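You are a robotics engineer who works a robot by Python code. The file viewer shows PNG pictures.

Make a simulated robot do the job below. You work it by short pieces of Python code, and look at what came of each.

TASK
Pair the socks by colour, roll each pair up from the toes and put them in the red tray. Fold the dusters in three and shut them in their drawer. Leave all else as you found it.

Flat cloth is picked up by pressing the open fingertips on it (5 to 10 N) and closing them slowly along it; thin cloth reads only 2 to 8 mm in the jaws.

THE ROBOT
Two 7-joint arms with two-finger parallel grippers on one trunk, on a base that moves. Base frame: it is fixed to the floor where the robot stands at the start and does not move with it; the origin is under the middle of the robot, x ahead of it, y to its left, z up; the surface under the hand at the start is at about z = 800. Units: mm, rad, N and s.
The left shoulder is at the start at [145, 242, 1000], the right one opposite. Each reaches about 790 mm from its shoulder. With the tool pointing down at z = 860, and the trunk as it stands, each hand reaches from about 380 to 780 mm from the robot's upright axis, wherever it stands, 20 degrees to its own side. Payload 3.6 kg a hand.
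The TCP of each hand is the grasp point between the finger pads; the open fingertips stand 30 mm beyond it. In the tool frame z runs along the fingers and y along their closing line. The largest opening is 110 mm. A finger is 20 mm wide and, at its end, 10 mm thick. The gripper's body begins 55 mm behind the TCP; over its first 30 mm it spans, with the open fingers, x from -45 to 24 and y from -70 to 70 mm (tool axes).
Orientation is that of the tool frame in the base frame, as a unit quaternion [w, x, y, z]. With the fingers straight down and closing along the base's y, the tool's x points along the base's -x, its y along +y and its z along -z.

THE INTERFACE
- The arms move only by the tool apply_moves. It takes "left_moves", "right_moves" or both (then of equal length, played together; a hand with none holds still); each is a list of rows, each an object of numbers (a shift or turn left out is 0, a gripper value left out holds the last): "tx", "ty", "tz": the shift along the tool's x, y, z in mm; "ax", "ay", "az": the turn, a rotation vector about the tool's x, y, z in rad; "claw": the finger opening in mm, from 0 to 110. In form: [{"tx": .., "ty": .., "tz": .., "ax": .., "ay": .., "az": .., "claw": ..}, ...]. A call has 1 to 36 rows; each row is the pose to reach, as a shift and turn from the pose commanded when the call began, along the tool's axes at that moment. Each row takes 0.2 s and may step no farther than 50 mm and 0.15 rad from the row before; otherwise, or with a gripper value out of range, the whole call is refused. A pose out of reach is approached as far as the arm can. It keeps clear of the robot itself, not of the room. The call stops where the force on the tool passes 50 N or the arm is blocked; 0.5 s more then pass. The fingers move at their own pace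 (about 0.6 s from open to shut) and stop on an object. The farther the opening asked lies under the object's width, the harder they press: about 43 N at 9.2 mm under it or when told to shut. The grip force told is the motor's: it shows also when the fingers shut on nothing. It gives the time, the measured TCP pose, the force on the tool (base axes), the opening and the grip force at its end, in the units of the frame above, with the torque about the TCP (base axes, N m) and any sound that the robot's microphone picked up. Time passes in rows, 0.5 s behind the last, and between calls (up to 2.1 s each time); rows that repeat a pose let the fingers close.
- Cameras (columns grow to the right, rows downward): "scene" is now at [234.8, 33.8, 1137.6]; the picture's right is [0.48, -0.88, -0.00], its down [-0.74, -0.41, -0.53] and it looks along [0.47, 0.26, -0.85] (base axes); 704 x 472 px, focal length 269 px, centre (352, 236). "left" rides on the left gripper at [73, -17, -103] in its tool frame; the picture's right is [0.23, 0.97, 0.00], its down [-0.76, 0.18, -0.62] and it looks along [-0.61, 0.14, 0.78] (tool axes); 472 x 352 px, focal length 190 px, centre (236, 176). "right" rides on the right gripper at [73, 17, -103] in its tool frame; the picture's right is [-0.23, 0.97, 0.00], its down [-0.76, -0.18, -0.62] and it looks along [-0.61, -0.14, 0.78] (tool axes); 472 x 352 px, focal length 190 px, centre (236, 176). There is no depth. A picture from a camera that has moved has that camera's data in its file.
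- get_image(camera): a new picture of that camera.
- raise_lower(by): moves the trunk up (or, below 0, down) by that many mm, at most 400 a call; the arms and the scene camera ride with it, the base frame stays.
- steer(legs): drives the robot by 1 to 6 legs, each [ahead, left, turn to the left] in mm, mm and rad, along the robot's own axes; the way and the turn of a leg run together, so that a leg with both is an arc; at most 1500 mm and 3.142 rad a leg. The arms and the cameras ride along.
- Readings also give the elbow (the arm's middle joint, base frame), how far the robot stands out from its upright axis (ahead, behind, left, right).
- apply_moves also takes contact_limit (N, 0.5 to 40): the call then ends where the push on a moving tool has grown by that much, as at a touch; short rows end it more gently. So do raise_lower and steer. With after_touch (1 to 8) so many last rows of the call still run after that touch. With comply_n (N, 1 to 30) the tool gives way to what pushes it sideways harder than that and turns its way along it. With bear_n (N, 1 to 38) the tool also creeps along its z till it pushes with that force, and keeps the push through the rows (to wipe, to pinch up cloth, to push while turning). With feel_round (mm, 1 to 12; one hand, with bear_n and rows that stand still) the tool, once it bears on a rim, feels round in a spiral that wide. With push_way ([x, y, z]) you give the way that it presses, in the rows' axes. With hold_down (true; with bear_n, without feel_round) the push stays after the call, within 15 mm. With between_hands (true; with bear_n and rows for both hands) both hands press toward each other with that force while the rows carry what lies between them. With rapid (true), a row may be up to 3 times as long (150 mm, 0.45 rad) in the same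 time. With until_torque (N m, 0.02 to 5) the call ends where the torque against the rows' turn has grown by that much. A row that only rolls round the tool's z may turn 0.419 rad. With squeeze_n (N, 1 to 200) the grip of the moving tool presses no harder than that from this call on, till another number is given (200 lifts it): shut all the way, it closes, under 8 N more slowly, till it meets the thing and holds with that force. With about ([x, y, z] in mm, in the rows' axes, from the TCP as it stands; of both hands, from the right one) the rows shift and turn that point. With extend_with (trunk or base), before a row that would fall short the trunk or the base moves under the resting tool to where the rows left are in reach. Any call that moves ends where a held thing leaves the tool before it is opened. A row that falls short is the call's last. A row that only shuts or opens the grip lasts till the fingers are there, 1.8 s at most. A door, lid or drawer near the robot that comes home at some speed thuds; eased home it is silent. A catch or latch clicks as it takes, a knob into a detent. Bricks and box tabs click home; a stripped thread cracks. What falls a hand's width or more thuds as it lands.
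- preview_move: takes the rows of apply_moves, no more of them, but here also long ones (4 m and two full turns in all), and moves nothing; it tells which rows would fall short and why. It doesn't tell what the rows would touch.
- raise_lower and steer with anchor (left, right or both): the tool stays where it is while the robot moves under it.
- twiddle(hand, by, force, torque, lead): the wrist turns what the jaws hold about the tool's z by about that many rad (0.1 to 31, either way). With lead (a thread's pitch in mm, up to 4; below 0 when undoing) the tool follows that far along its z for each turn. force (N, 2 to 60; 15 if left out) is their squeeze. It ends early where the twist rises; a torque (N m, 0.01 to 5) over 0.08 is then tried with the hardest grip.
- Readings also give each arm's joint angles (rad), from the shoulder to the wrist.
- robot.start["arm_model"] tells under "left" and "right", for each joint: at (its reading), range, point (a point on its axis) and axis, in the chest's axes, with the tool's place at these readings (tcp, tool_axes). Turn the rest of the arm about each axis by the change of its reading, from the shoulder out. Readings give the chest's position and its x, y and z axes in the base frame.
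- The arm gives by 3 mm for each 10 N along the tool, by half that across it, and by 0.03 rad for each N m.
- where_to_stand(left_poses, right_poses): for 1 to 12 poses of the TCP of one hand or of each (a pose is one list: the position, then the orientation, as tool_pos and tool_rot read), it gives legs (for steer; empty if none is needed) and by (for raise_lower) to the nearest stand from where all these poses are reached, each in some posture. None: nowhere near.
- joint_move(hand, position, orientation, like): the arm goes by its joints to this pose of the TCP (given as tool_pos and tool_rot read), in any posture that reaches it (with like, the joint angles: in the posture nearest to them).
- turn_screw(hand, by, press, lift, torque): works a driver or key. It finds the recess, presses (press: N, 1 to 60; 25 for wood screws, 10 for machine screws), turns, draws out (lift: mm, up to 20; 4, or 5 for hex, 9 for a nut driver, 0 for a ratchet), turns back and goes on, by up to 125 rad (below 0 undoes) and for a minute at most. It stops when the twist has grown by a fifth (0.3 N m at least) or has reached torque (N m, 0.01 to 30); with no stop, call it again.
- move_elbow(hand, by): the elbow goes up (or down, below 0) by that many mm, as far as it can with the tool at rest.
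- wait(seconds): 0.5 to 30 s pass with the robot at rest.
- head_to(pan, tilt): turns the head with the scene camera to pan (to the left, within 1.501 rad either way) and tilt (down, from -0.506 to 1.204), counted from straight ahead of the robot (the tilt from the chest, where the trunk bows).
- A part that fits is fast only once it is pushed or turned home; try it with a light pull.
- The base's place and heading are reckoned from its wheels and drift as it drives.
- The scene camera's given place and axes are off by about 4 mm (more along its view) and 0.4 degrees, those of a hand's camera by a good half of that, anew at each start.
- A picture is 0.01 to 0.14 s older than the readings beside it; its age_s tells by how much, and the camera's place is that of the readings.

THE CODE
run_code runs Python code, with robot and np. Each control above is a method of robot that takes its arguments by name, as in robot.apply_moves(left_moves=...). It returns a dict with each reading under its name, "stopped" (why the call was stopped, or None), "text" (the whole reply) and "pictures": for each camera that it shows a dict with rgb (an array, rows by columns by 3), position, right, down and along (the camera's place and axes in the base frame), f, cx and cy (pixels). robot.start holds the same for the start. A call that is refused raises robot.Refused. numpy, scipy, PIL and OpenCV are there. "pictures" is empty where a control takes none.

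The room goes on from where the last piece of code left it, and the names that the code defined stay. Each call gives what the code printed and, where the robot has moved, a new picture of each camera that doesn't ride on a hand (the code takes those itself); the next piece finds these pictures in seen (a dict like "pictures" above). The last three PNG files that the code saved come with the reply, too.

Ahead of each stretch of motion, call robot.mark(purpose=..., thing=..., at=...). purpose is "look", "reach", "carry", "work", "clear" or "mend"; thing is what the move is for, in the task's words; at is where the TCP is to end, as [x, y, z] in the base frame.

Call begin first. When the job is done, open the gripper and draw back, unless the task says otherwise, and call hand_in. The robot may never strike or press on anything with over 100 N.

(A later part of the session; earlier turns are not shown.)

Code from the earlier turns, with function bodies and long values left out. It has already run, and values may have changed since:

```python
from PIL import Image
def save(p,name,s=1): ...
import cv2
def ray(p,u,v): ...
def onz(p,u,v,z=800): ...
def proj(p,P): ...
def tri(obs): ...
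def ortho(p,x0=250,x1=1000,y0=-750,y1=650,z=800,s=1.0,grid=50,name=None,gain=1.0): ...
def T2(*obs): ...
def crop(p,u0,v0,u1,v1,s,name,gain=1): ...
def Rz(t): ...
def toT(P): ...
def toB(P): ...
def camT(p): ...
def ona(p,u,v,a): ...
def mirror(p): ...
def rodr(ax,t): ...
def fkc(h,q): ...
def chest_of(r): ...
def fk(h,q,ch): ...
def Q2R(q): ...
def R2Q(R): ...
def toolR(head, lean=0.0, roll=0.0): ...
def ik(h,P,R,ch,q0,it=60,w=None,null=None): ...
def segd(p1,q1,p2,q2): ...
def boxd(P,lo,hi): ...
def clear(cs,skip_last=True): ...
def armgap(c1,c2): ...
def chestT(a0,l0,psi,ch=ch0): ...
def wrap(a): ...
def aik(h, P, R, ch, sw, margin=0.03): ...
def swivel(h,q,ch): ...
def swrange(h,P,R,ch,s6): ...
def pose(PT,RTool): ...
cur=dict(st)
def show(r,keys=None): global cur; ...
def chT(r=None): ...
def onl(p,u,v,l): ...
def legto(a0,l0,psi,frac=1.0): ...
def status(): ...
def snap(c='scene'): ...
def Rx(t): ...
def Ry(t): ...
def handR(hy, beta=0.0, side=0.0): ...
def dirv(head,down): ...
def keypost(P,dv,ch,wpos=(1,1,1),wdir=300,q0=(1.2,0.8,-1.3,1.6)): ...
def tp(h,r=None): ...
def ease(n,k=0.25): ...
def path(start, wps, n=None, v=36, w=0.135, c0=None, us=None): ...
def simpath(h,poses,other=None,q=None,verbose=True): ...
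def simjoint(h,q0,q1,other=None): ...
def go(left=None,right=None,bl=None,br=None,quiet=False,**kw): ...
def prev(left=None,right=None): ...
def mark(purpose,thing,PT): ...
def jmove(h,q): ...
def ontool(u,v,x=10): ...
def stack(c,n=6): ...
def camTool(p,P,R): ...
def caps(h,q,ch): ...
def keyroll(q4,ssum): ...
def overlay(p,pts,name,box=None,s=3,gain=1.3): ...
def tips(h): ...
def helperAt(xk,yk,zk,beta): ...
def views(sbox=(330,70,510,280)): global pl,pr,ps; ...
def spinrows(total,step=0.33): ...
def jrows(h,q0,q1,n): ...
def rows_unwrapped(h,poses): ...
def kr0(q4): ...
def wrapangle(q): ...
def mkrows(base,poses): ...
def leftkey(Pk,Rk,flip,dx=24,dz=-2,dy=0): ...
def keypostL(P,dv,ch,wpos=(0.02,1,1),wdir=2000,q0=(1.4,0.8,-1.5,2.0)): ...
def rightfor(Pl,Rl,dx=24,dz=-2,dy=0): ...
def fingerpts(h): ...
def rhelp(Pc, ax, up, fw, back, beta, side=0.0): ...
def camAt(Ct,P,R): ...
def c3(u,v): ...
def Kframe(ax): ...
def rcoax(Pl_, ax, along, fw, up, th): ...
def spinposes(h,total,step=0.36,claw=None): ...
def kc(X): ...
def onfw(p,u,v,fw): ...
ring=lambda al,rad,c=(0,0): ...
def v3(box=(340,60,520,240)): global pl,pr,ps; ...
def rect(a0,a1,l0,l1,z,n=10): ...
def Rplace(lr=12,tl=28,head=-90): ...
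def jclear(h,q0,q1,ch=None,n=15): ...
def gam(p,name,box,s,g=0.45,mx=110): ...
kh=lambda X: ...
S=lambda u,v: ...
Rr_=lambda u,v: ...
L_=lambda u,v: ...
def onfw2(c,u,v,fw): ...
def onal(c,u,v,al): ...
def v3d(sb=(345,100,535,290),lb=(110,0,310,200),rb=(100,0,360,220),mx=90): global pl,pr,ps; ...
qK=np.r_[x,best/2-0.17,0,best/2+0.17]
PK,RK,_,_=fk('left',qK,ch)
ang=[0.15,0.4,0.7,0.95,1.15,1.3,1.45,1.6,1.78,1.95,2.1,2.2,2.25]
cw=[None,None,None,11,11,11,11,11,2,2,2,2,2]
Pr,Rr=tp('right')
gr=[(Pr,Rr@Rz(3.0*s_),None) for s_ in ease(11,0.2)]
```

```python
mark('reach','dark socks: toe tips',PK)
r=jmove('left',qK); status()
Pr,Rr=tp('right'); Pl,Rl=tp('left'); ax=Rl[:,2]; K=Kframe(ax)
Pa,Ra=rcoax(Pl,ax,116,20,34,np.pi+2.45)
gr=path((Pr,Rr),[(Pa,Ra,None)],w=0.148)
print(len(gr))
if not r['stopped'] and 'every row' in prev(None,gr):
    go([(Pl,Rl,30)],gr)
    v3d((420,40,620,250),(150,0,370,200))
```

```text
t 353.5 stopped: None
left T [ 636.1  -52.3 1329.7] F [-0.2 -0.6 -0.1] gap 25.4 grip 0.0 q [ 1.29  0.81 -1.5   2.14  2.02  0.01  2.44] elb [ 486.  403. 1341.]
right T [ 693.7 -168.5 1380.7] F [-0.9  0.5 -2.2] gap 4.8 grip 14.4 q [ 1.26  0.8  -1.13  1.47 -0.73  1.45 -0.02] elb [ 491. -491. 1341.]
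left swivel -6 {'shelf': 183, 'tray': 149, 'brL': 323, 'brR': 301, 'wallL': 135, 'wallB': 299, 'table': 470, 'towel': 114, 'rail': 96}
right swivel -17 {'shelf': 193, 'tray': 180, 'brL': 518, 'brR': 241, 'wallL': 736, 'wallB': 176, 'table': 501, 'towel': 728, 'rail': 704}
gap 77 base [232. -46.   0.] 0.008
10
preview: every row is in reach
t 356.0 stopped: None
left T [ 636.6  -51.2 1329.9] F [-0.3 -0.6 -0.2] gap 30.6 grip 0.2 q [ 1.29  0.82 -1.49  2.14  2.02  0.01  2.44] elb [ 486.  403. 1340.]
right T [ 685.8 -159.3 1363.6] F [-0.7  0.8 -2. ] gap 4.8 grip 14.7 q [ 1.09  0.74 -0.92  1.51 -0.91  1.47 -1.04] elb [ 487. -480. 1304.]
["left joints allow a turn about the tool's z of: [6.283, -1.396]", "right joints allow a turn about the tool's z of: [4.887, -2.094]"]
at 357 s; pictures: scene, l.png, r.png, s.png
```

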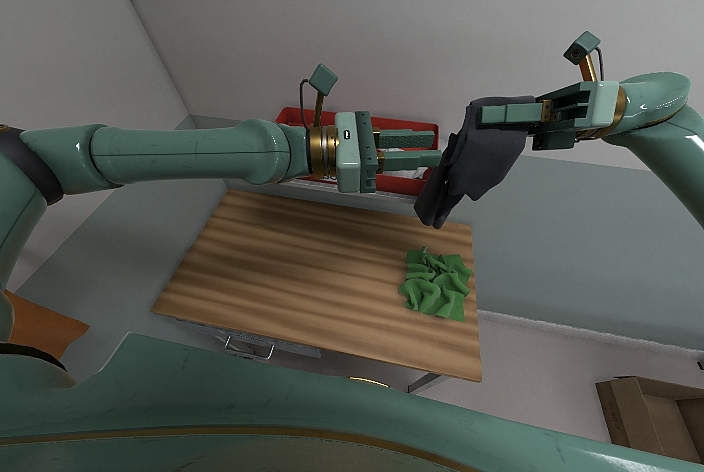

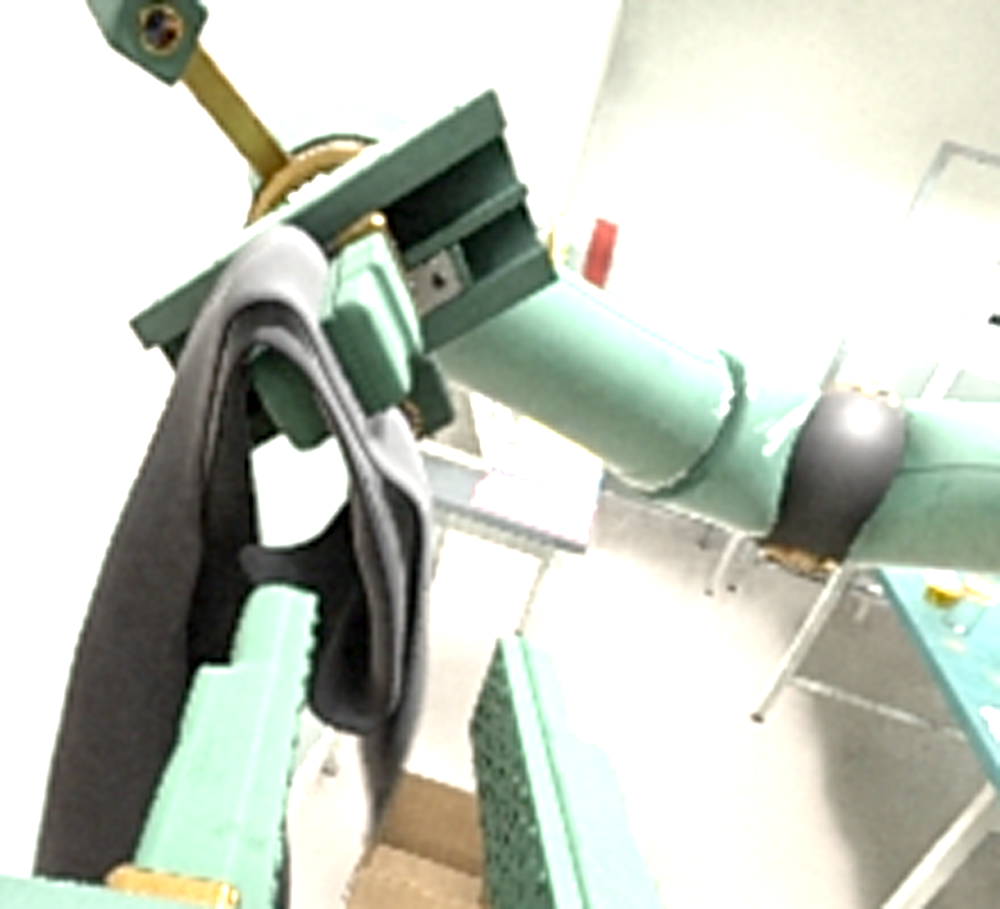

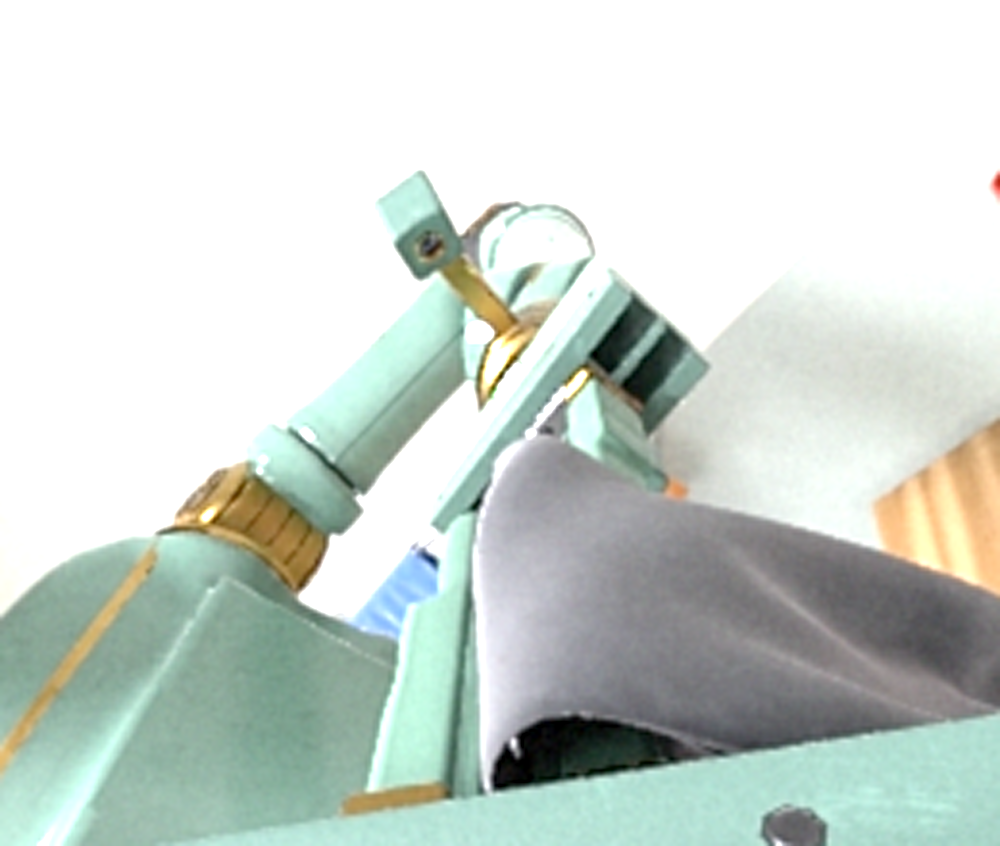

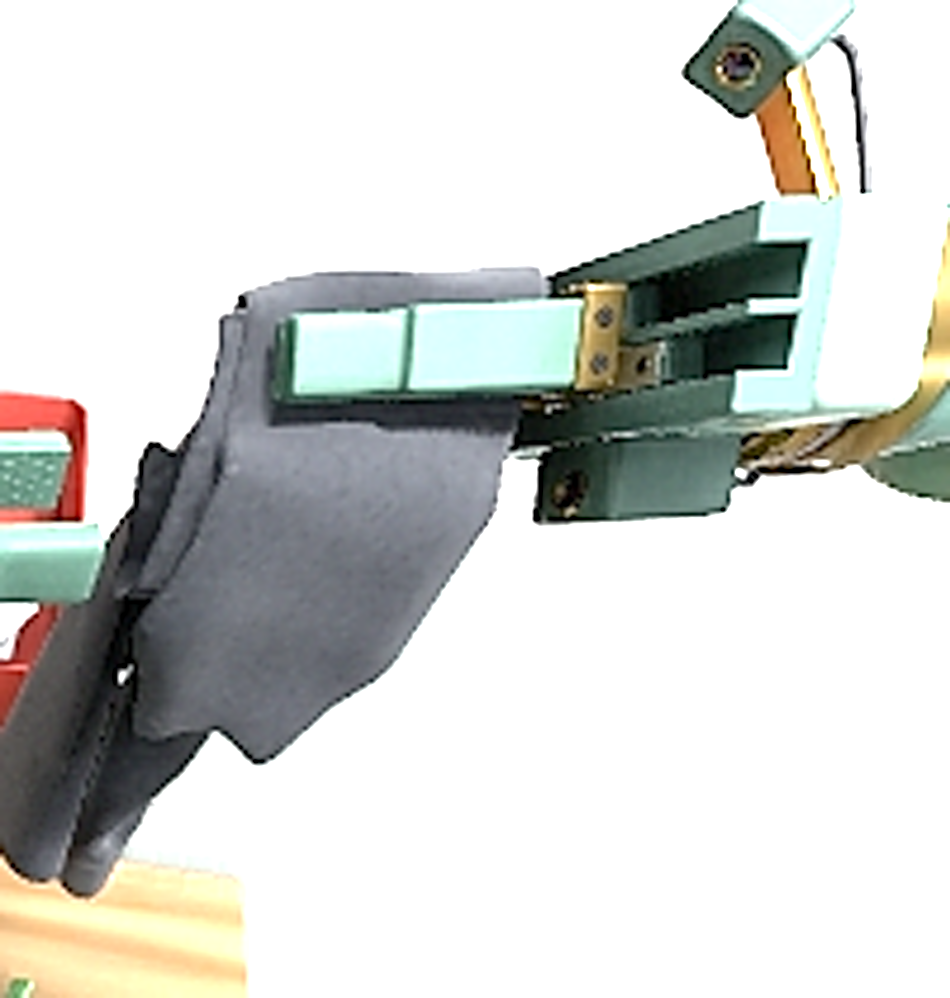

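```python
Pl,Rl=tp('left'); ax=Rl[:,2]; K=Kframe(ax)
pl=stack('left',10); ps=stack('scene',10)
cs_,cl_=camT(ps),camT(pl)
S=lambda u,v:(cs_,420+u/4.75,40+v/4.75); L_=lambda u,v:(cl_,150+u/4.545,v/4.545)
for nm,o in dict(inspike=[S(155,447),L_(245,552)],fold=[S(122,595),L_(365,725)],top=[S(228,318),L_(275,335)],rtipF=[S(290,315),L_(375,300)],D1spike=[S(145,735),L_(372,840)],ltipnear=[S(97,527),L_(522,640)]).items():
    X,e=tri(o); print(nm,kc(X),np.round(e,1))
print('right',kc(tp('right')[0]))
def onalK(c,u,v,al):
    o=c['position']; d=ray(c,u,v); t=(al-K[:,0]@(o-Pl))/(K[:,0]@d); return kc(o+t*d)
for nm,uv in dict(b1=(350,450),b2=(372,530),b3=(388,620),b4=(388,700),f0=(350,722),f1=(318,690),f2=(325,620),f3=(290,580),f4=(245,552),notch=(290,547),osp=(345,505),leg1=(205,500),leg2=(188,620),D1a=(425,520),D1b=(420,700)).items():
    print(nm,[onalK(*L_(*uv),a_).tolist() for a_ in (55,70,90)])
gam(pl,'l.png',(185,60,265,185),9,1.0,60); gam(ps,'s.png',(435,90,515,200),9,1.0,70)
```

```text
inspike [60.3 30.   1.3] [0.5 0.5]
fold [ 50.7  -0.5 -27. ] [0.1 0.1]
top [68.7 30.7 39.1] [0.8 0.8]
rtipF [76.5 14.7 47.8] [1.3 1.3]
D1spike [ 69.  -12.2 -74.5] [0.2 0.2]
ltipnear [ 27.5 -19.5  11.6] [0.8 0.8]
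right [117.   19.5  33.9]
b1 [[55.0, 13.8, 26.2], [70.0, 13.4, 21.7], [90.0, 13.0, 15.7]]
b2 [[55.0, 6.9, 12.9], [70.0, 5.9, 7.2], [90.0, 4.5, -0.5]]
b3 [[55.0, -0.2, -4.3], [70.0, -1.9, -11.7], [90.0, -4.2, -21.6]]
b4 [[55.0, -4.5, -22.6], [70.0, -6.6, -31.7], [90.0, -9.4, -43.9]]
f0 [[55.0, 2.3, -30.0], [70.0, 0.8, -39.8], [90.0, -1.1, -52.9]]
f1 [[55.0, 10.5, -23.6], [70.0, 9.8, -32.8], [90.0, 9.0, -45.1]]
f2 [[55.0, 12.0, -7.2], [70.0, 11.5, -14.9], [90.0, 10.8, -25.1]]
f3 [[55.0, 20.2, -0.4], [70.0, 20.5, -7.4], [90.0, 20.8, -16.8]]
f4 [[55.0, 29.4, 3.2], [70.0, 30.6, -3.4], [90.0, 32.1, -12.3]]
notch [[55.0, 21.3, 6.2], [70.0, 21.6, -0.2], [90.0, 22.1, -8.8]]
osp [[55.0, 12.7, 16.4], [70.0, 12.3, 11.0], [90.0, 11.7, 3.7]]
leg1 [[55.0, 37.8, 11.4], [70.0, 39.7, 5.5], [90.0, 42.3, -2.3]]
leg2 [[55.0, 38.7, -13.5], [70.0, 40.8, -21.8], [90.0, 43.4, -32.8]]
D1a [[55.0, -2.3, 17.1], [70.0, -4.2, 11.7], [90.0, -6.7, 4.5]]
D1b [[55.0, -11.1, -21.0], [70.0, -13.9, -30.0], [90.0, -17.5, -42.0]]
at 357 s; pictures: l.png, s.png
```

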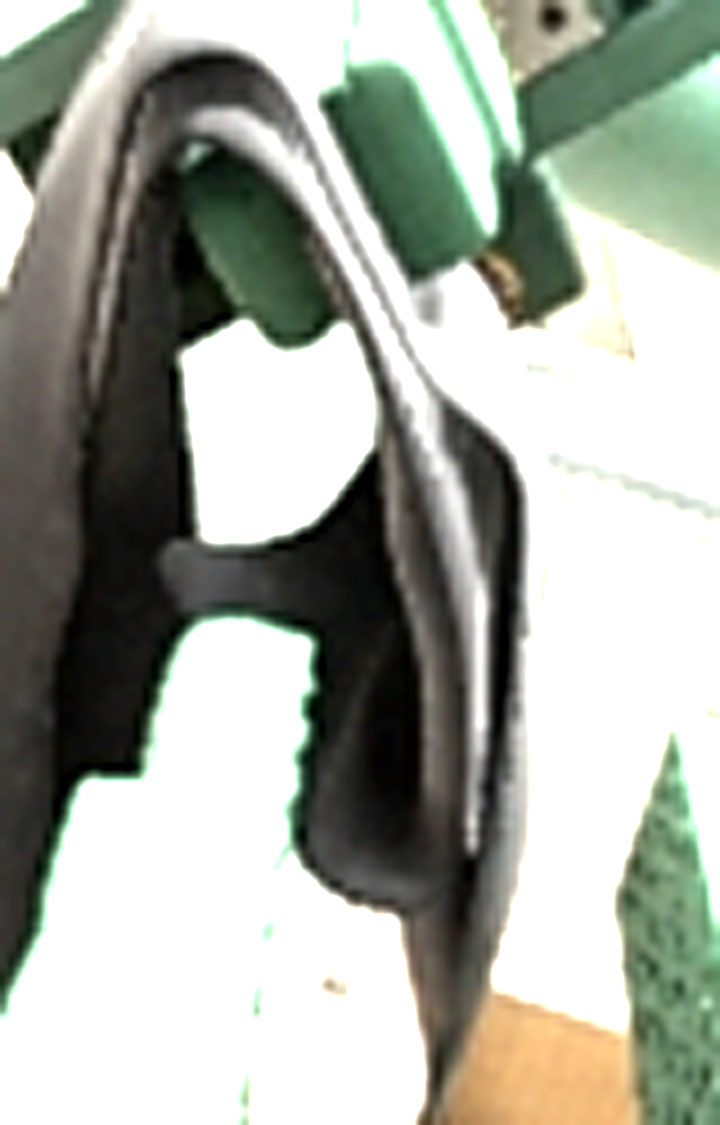

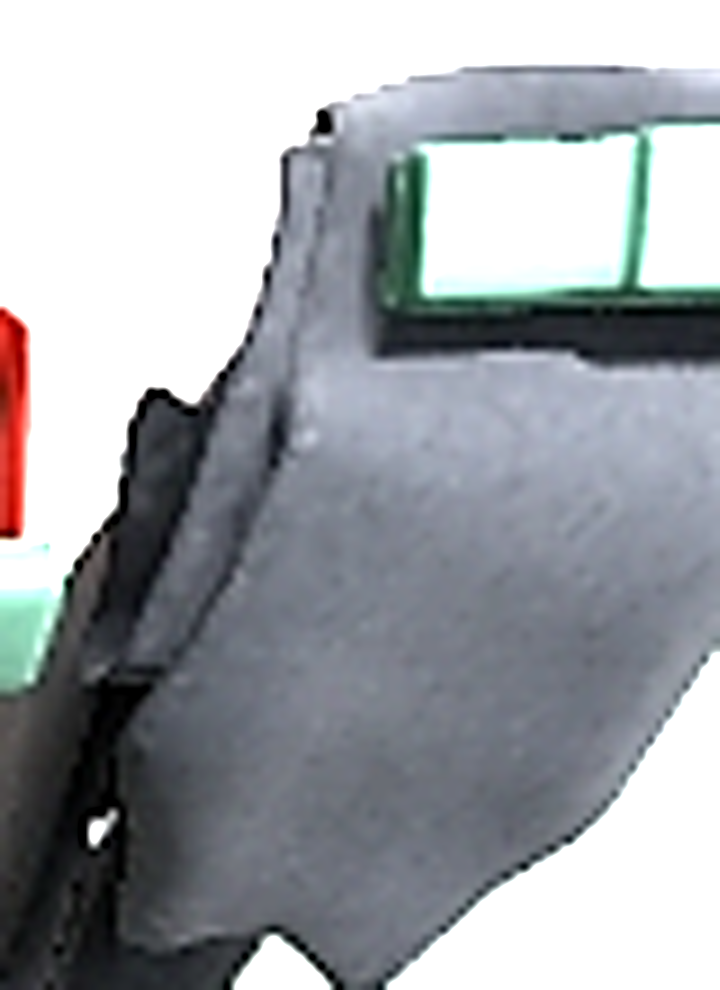

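```python
th1=np.pi+2.45
gr=path(tp('right'),[(*rcoax(Pl,ax,103,26.5,25,th1),None),(*rcoax(Pl,ax,83,27,25,th1),None)],v=10)
mark('work','dark socks: open the folded toe',gr[-1][0])
r=go(None,gr)
pl=stack('left',6); ps=stack('scene',6)
gam(pl,'l.png',(170,40,290,200),7,1.0,70); gam(ps,'s.png',(400,90,510,200),8,1.0,80)
```

```text
t 358.1 stopped: None
left T [ 636.5  -51.2 1329.9] F [-0.4 -0.2  0. ] gap 30.6 grip 0.0 q [ 1.29  0.82 -1.49  2.14  2.02  0.01  2.44] elb [ 486.  403. 1340.]
right T [ 683.7 -124.4 1354.4] F [-0.9  0.5 -2.2] gap 4.8 grip 15.1 q [ 1.08  0.68 -0.94  1.53 -0.92  1.38 -1.  ] elb [ 496. -464. 1295.]
["right joints allow a turn about the tool's z of: [4.887, -2.094]"]
at 360 s; pictures: scene, l.png, s.png
```

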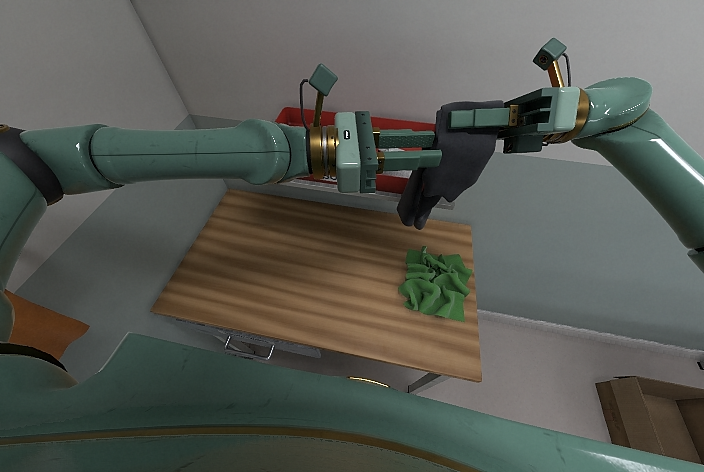

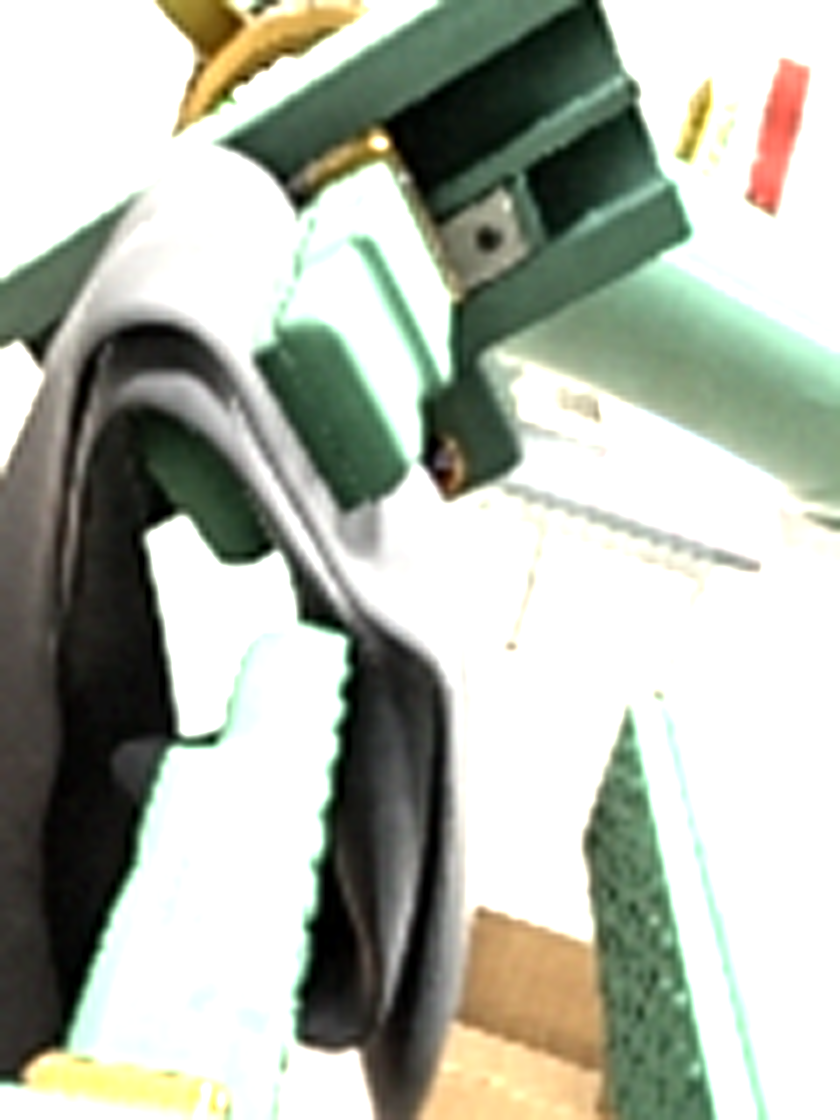

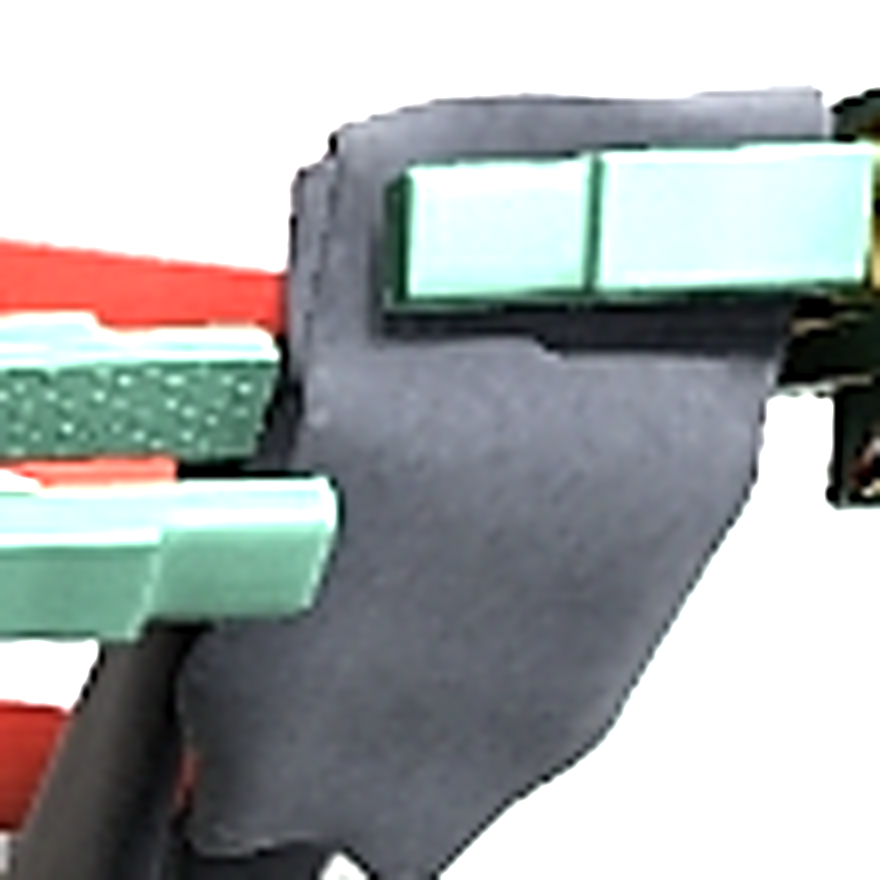

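```python
wp=[(78,28,28),(75,32,39),(68,34,46),(54,34,52)]
gr=path(tp('right'),[(*rcoax(Pl,ax,*w_,th1),None) for w_ in wp],v=7)
mark('work','dark socks: open the folded toe',gr[-1][0])
r=go(None,gr)
pl=stack('left',6); ps=stack('scene',6)
gam(pl,'l.png',(160,10,300,210),5.5,1.0,70); gam(ps,'s.png',(380,60,510,200),7,1.0,80)
```

```text
t 362.0 stopped: None
left T [ 636.5  -51.2 1329.9] F [-0.1 -0.   0. ] gap 30.6 grip 0.0 q [ 1.29  0.82 -1.49  2.14  2.02  0.01  2.44] elb [ 486.  403. 1340.]
right T [ 684.   -94.3 1382.2] F [-1.2  0.4 -2.4] gap 4.8 grip 14.6 q [ 1.13  0.61 -0.94  1.54 -0.93  1.31 -0.89] elb [ 512. -447. 1304.]
["right joints allow a turn about the tool's z of: [4.887, -2.269]"]
at 363 s; pictures: scene, l.png, s.png
```

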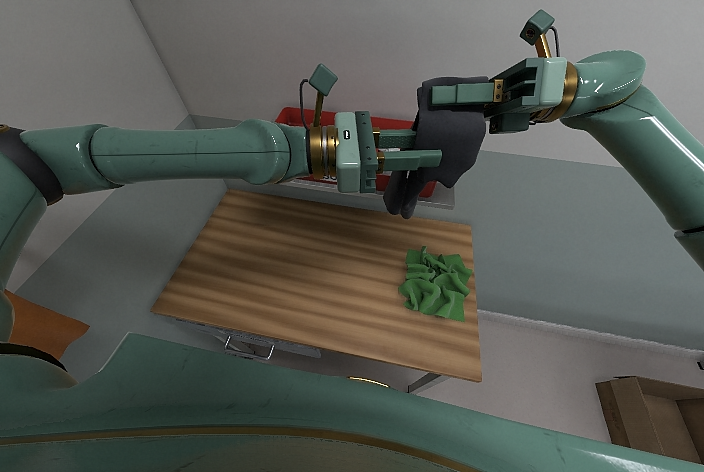

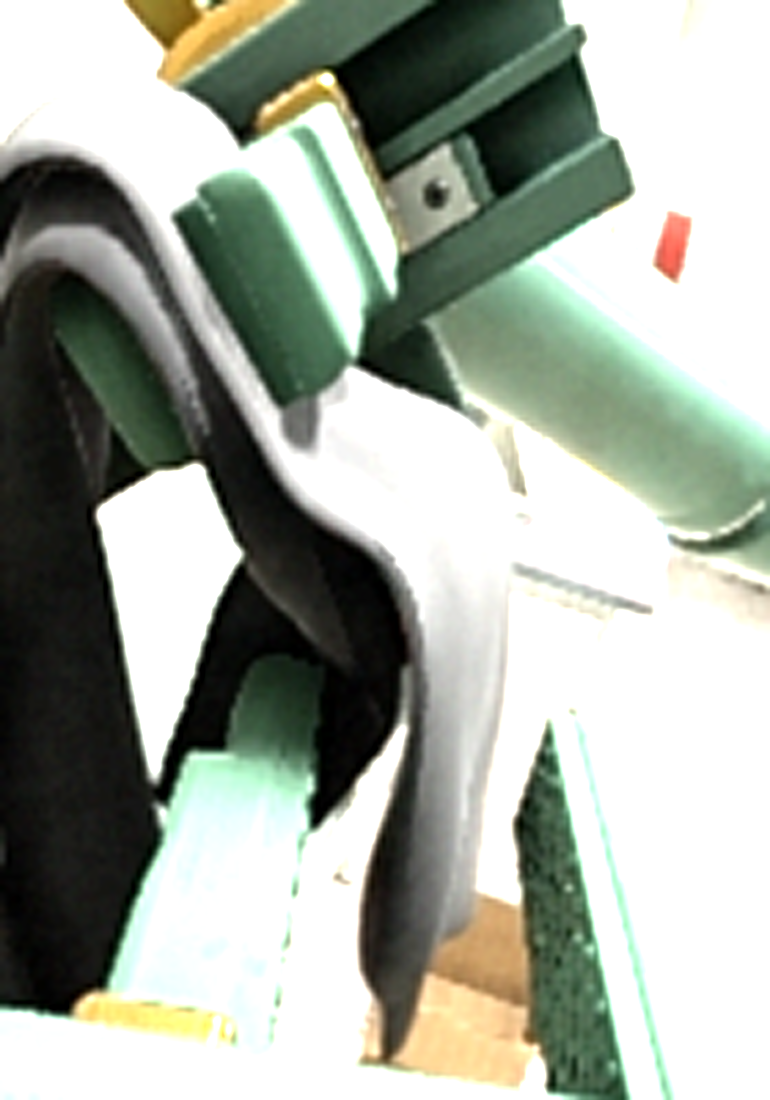

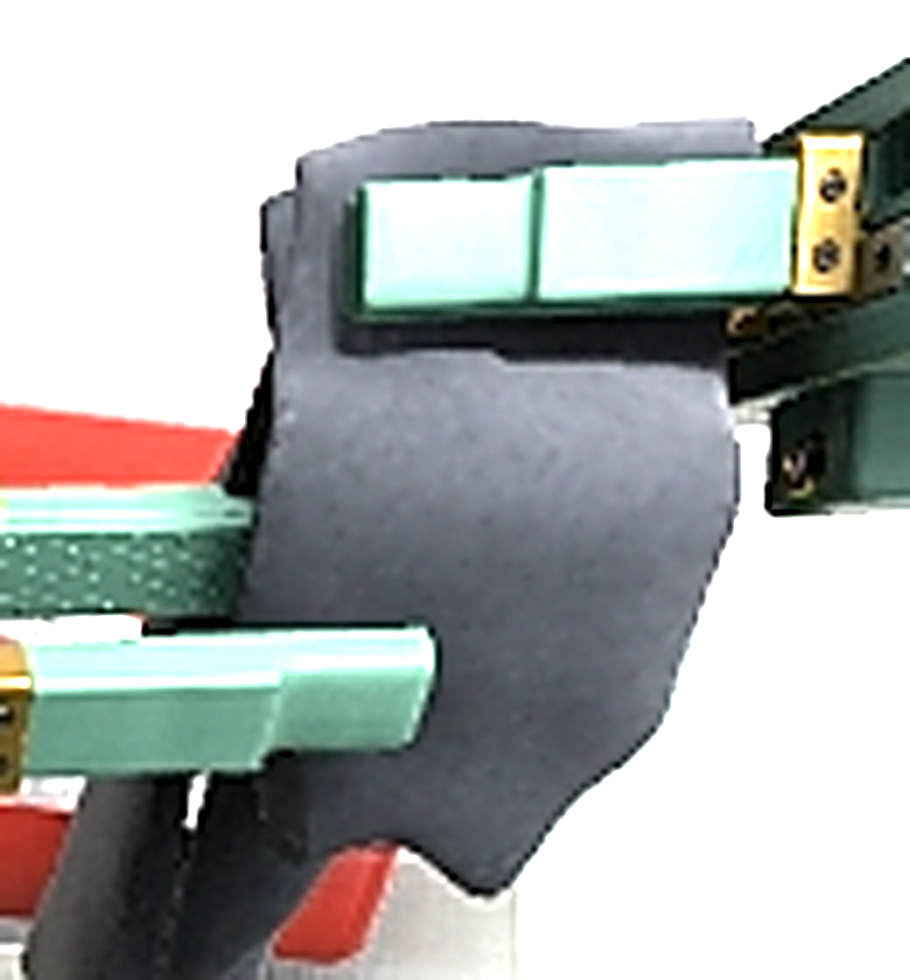

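```python
Pl,Rl=tp('left'); K=Kframe(Rl[:,2]); g=cur['left_finger_gap']/2
pl=stack('left',14); cl_=camT(pl)
pts=[Pl+K@[al,g,-10] for al in (30,20,10,0,-10)]+[Pl+K@[al,g,10] for al in (30,0)]+[Pl+K@[al,g+10,-10] for al in (30,20,10)]
im=np.asarray(pl['rgb']).astype(float); u0,v0,u1,v1=175,90,255,185; s=11
im=cv2.resize(im[v0:v1,u0:u1],None,fx=s,fy=s,interpolation=cv2.INTER_CUBIC); im=(np.clip(im/32,0,1)*255).astype(np.uint8).copy()
uv,w=proj(cl_,np.array(pts))
for u,v in uv: cv2.circle(im,(int((u-u0)*s),int((v-v0)*s)),4,(255,0,0),-1)
Image.fromarray(im).save('l.png')
pr=stack('right',6); gam(pr,'r.png',(150,60,400,240),4,1.0,90)
```

```text
at 363 s; pictures: l.png, r.png
```

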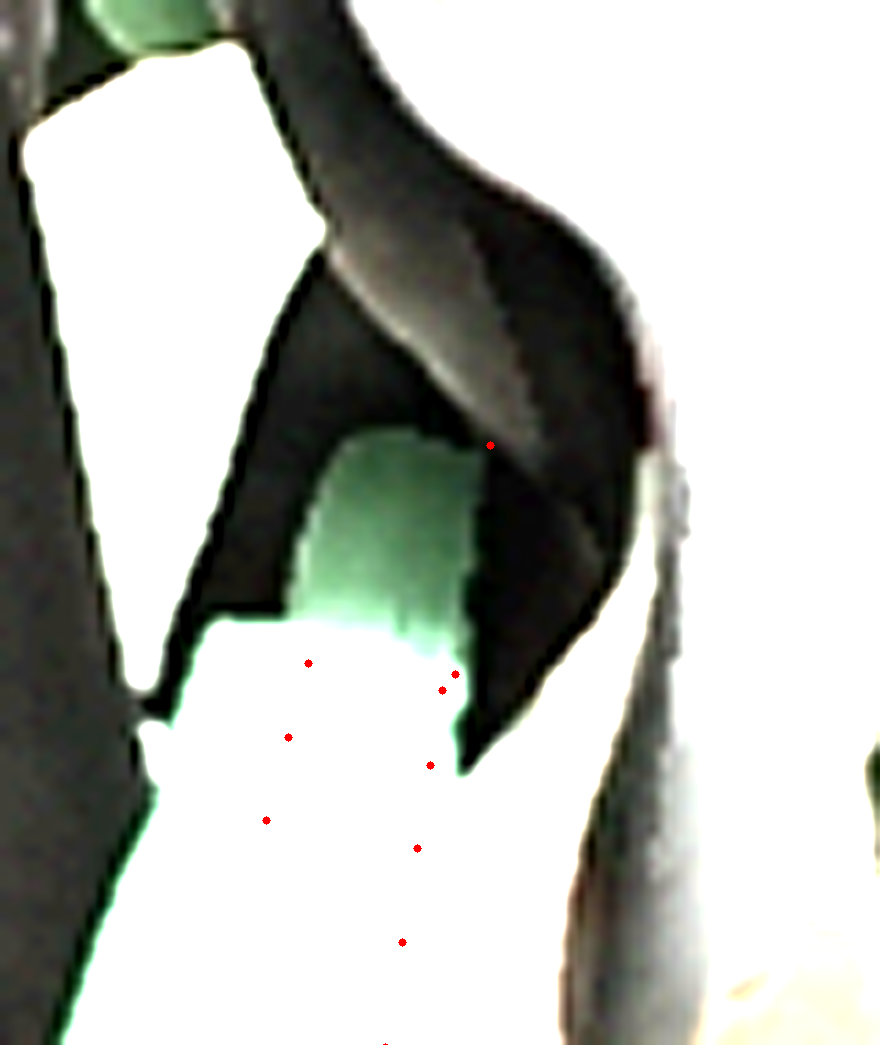

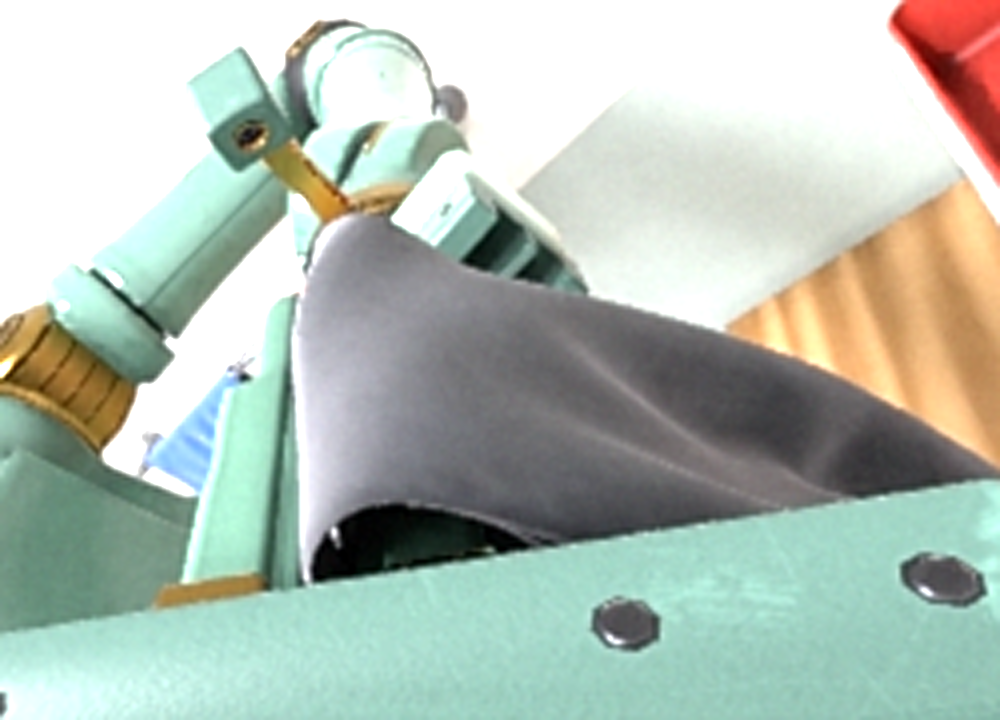

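```python
wp=[(53,34,62),(52,33,76)]
gr=path(tp('right'),[(*rcoax(Pl,ax,*w_,th1),None) for w_ in wp],v=5)
mark('work','dark socks: open the folded toe',gr[-1][0])
r=go(None,gr,contact_limit=6)
pl=stack('left',6); ps=stack('scene',6)
gam(pl,'l.png',(150,0,310,210),5,1.0,60); gam(ps,'s.png',(380,40,520,200),6.5,1.0,80)
```

```text
t 364.3 stopped: None
left T [ 636.5  -51.2 1329.9] F [-0.2 -0.4  0. ] gap 30.6 grip 0.0 q [ 1.29  0.82 -1.49  2.14  2.02  0.01  2.44] elb [ 486.  403. 1340.]
right T [ 682.   -92.7 1405.5] F [-0.8  0.7 -2.5] gap 4.8 grip 15.0 q [ 1.17  0.61 -0.93  1.56 -0.92  1.29 -0.84] elb [ 516. -447. 1314.]
["right joints allow a turn about the tool's z of: [4.887, -2.269]"]
at 366 s; pictures: scene, l.png, s.png
```

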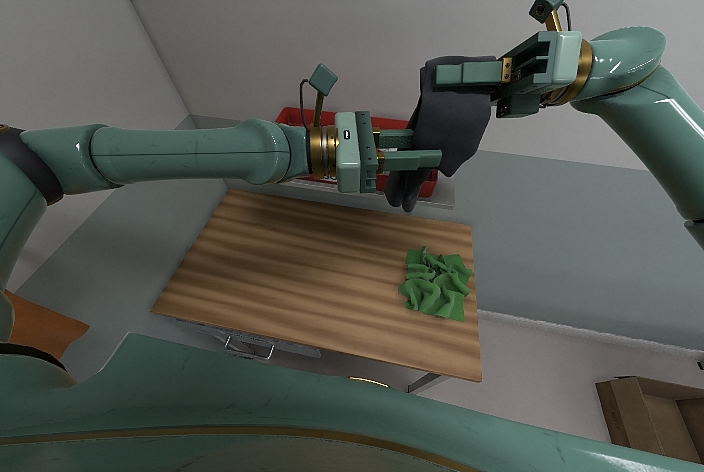

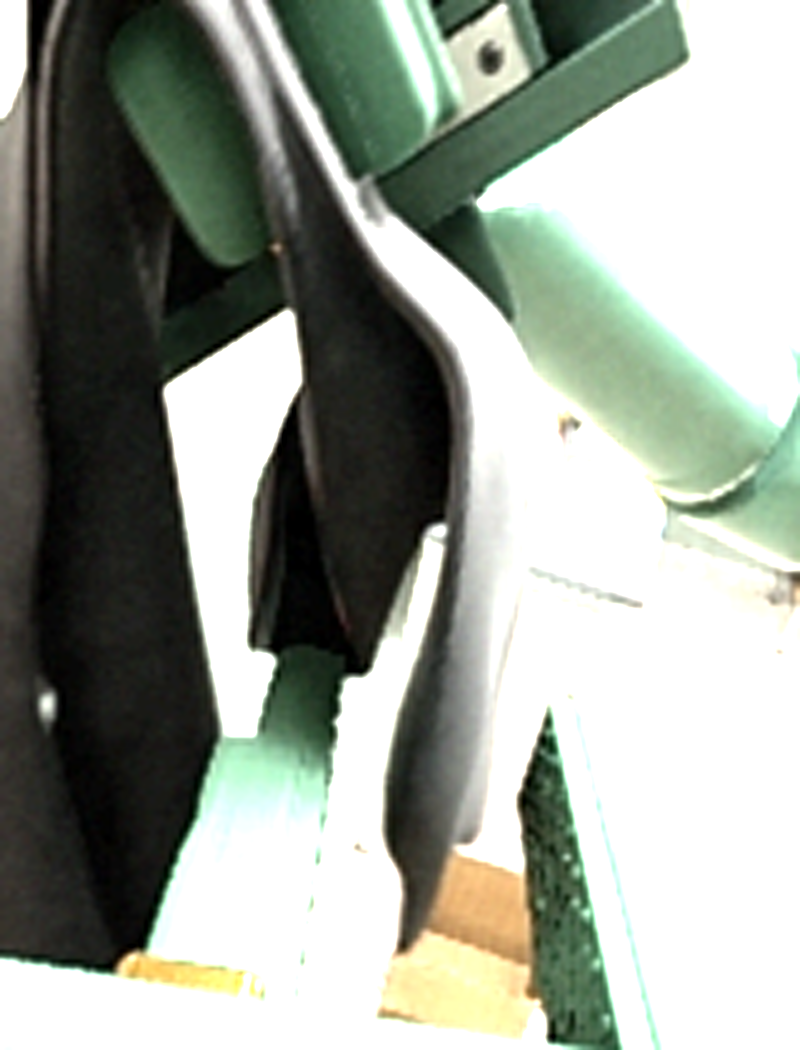

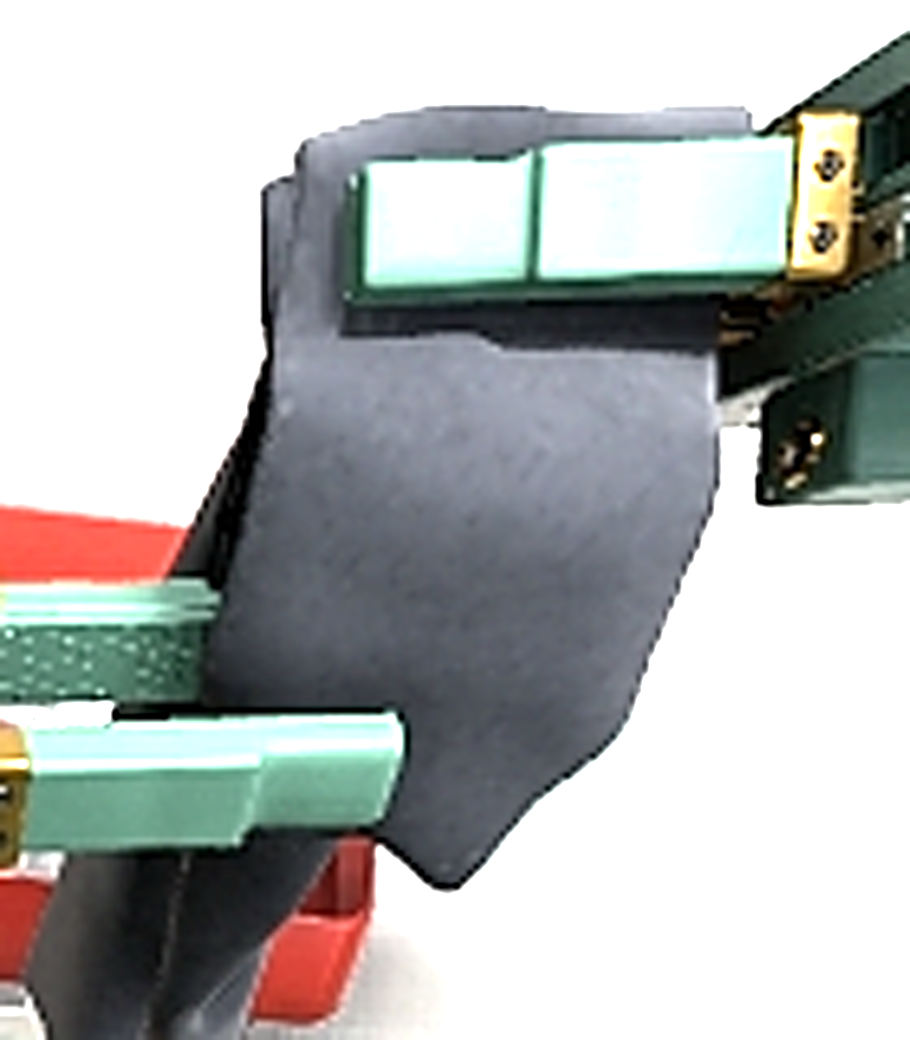

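```python
wp=[(54,28,82),(50,19,82),(45,18,70)]
gr=path(tp('right'),[(*rcoax(Pl,ax,*w_,th1),None) for w_ in wp],v=8)
mark('mend','dark socks: open the folded toe',gr[-1][0])
r=go(None,gr)
pl=stack('left',6); ps=stack('scene',6)
gam(pl,'l.png',(150,0,310,210),5,1.0,60); gam(ps,'s.png',(380,40,520,200),6.5,1.0,80)
```

```text
t 367.3 stopped: None
left T [ 636.3  -51.3 1329.9] F [-0.3 -0.5  0. ] gap 30.6 grip 0.0 q [ 1.29  0.82 -1.49  2.14  2.02  0.01  2.44] elb [ 486.  403. 1340.]
right T [ 664.9  -90.5 1400.2] F [-1.   1.1 -2. ] gap 4.8 grip 15.0 q [ 1.14  0.64 -0.93  1.64 -0.92  1.24 -0.79] elb [ 508. -456. 1309.]
["right joints allow a turn about the tool's z of: [4.887, -2.269]"]
at 368 s; pictures: scene, l.png, s.png
```

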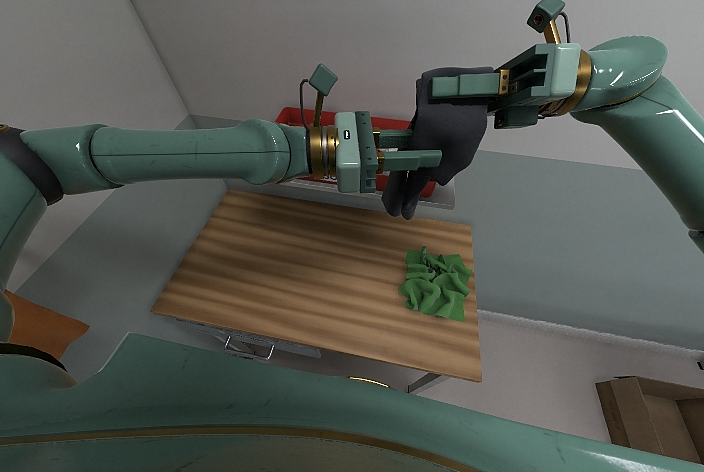

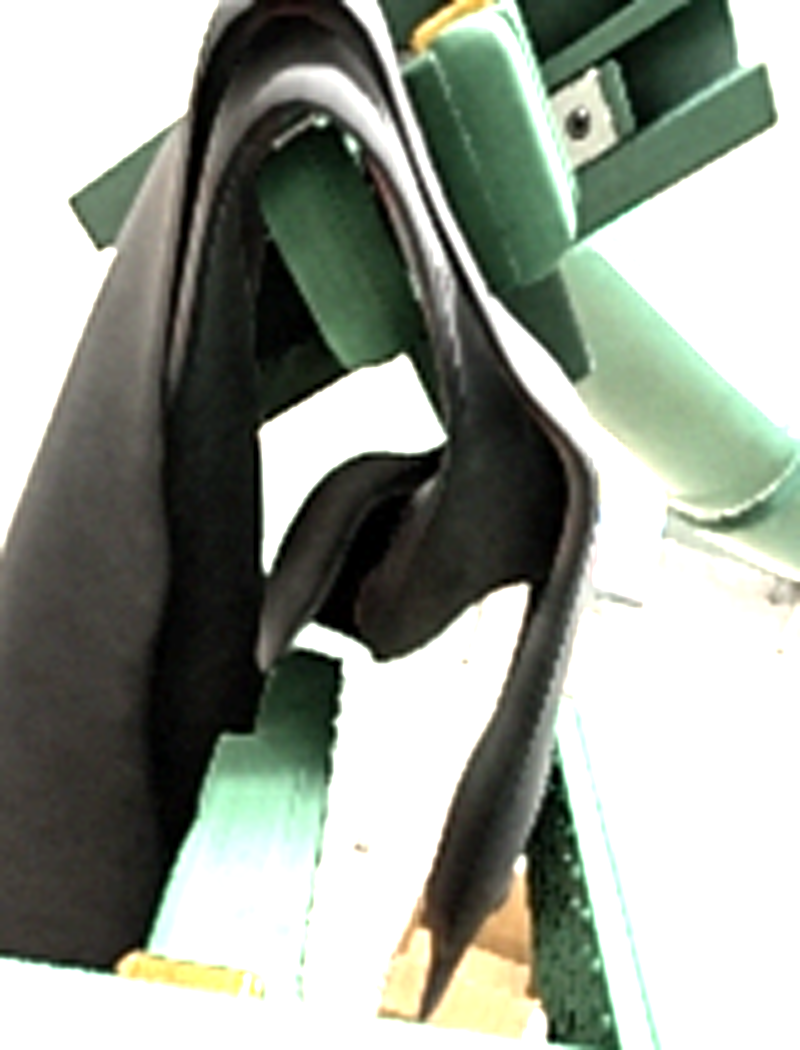

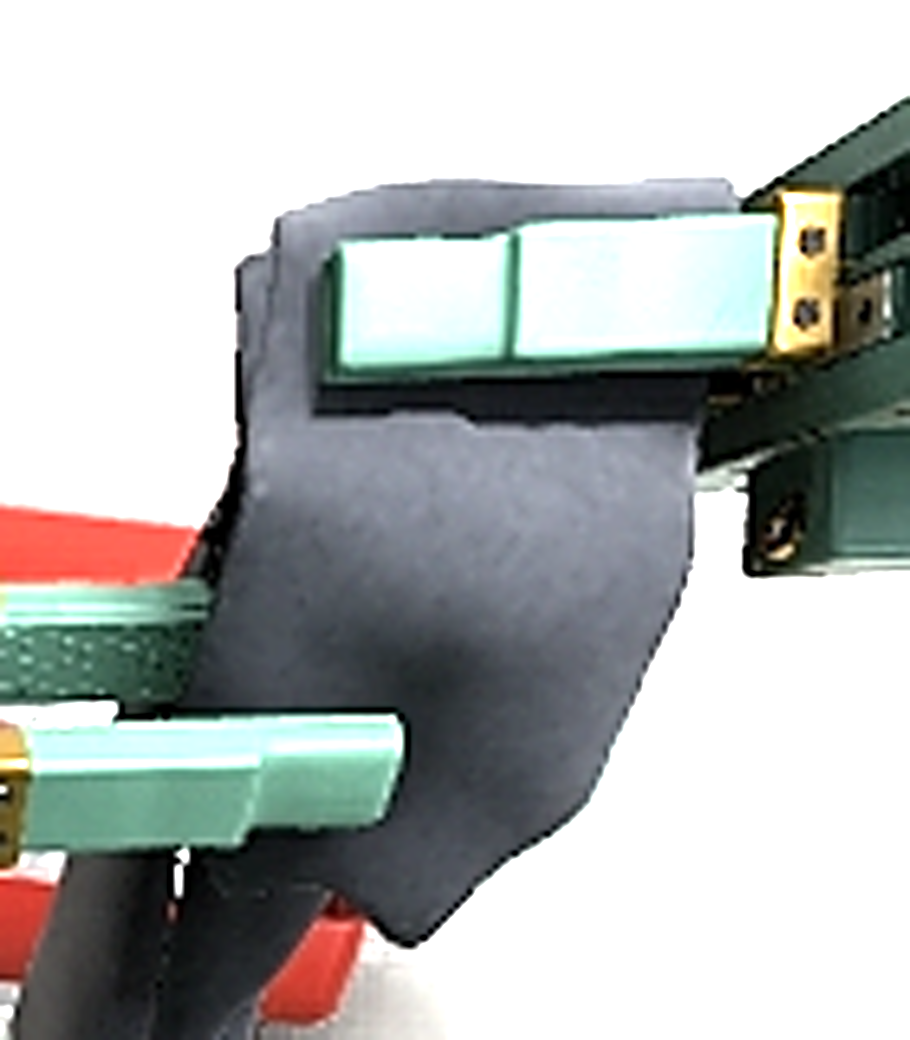

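```python
Pr,Rr=tp('right')
# keep the carrying finger where it is while the other one opens
nd=Rr[:,1]*np.sign(Rr[2,1])   # from the lower finger toward the upper one
gr=[(Pr+nd*(c-4.8)/2+np.array([0,0,z_]),Rr,c) for c,z_ in ((12,0),(20,2),(24,5),(24,8))]
mark('mend','dark socks: free the trapped toe tip',gr[-1][0])
r=go(None,gr)
pl=stack('left',3); ps=stack('scene',3)
gam(pl,'l.png',(150,0,310,210),5,1.0,60); gam(ps,'s.png',(380,40,520,200),6.5,1.0,80)
```

```text
t 369.5 stopped: None
left T [ 636.4  -51.2 1329.9] F [-0.5 -0.8  0.2] gap 30.6 grip 0.0 q [ 1.28  0.82 -1.48  2.14  2.02  0.01  2.44] elb [ 485.  403. 1340.]
right T [ 657.9  -92.4 1414.4] F [-0.9  0.6 -2.2] gap 23.8 grip 0.1 q [ 1.17  0.66 -0.94  1.68 -0.89  1.21 -0.76] elb [ 507. -461. 1318.]
["right joints allow a turn about the tool's z of: [4.887, -2.269]"]
at 370 s; pictures: scene, l.png, s.png
```

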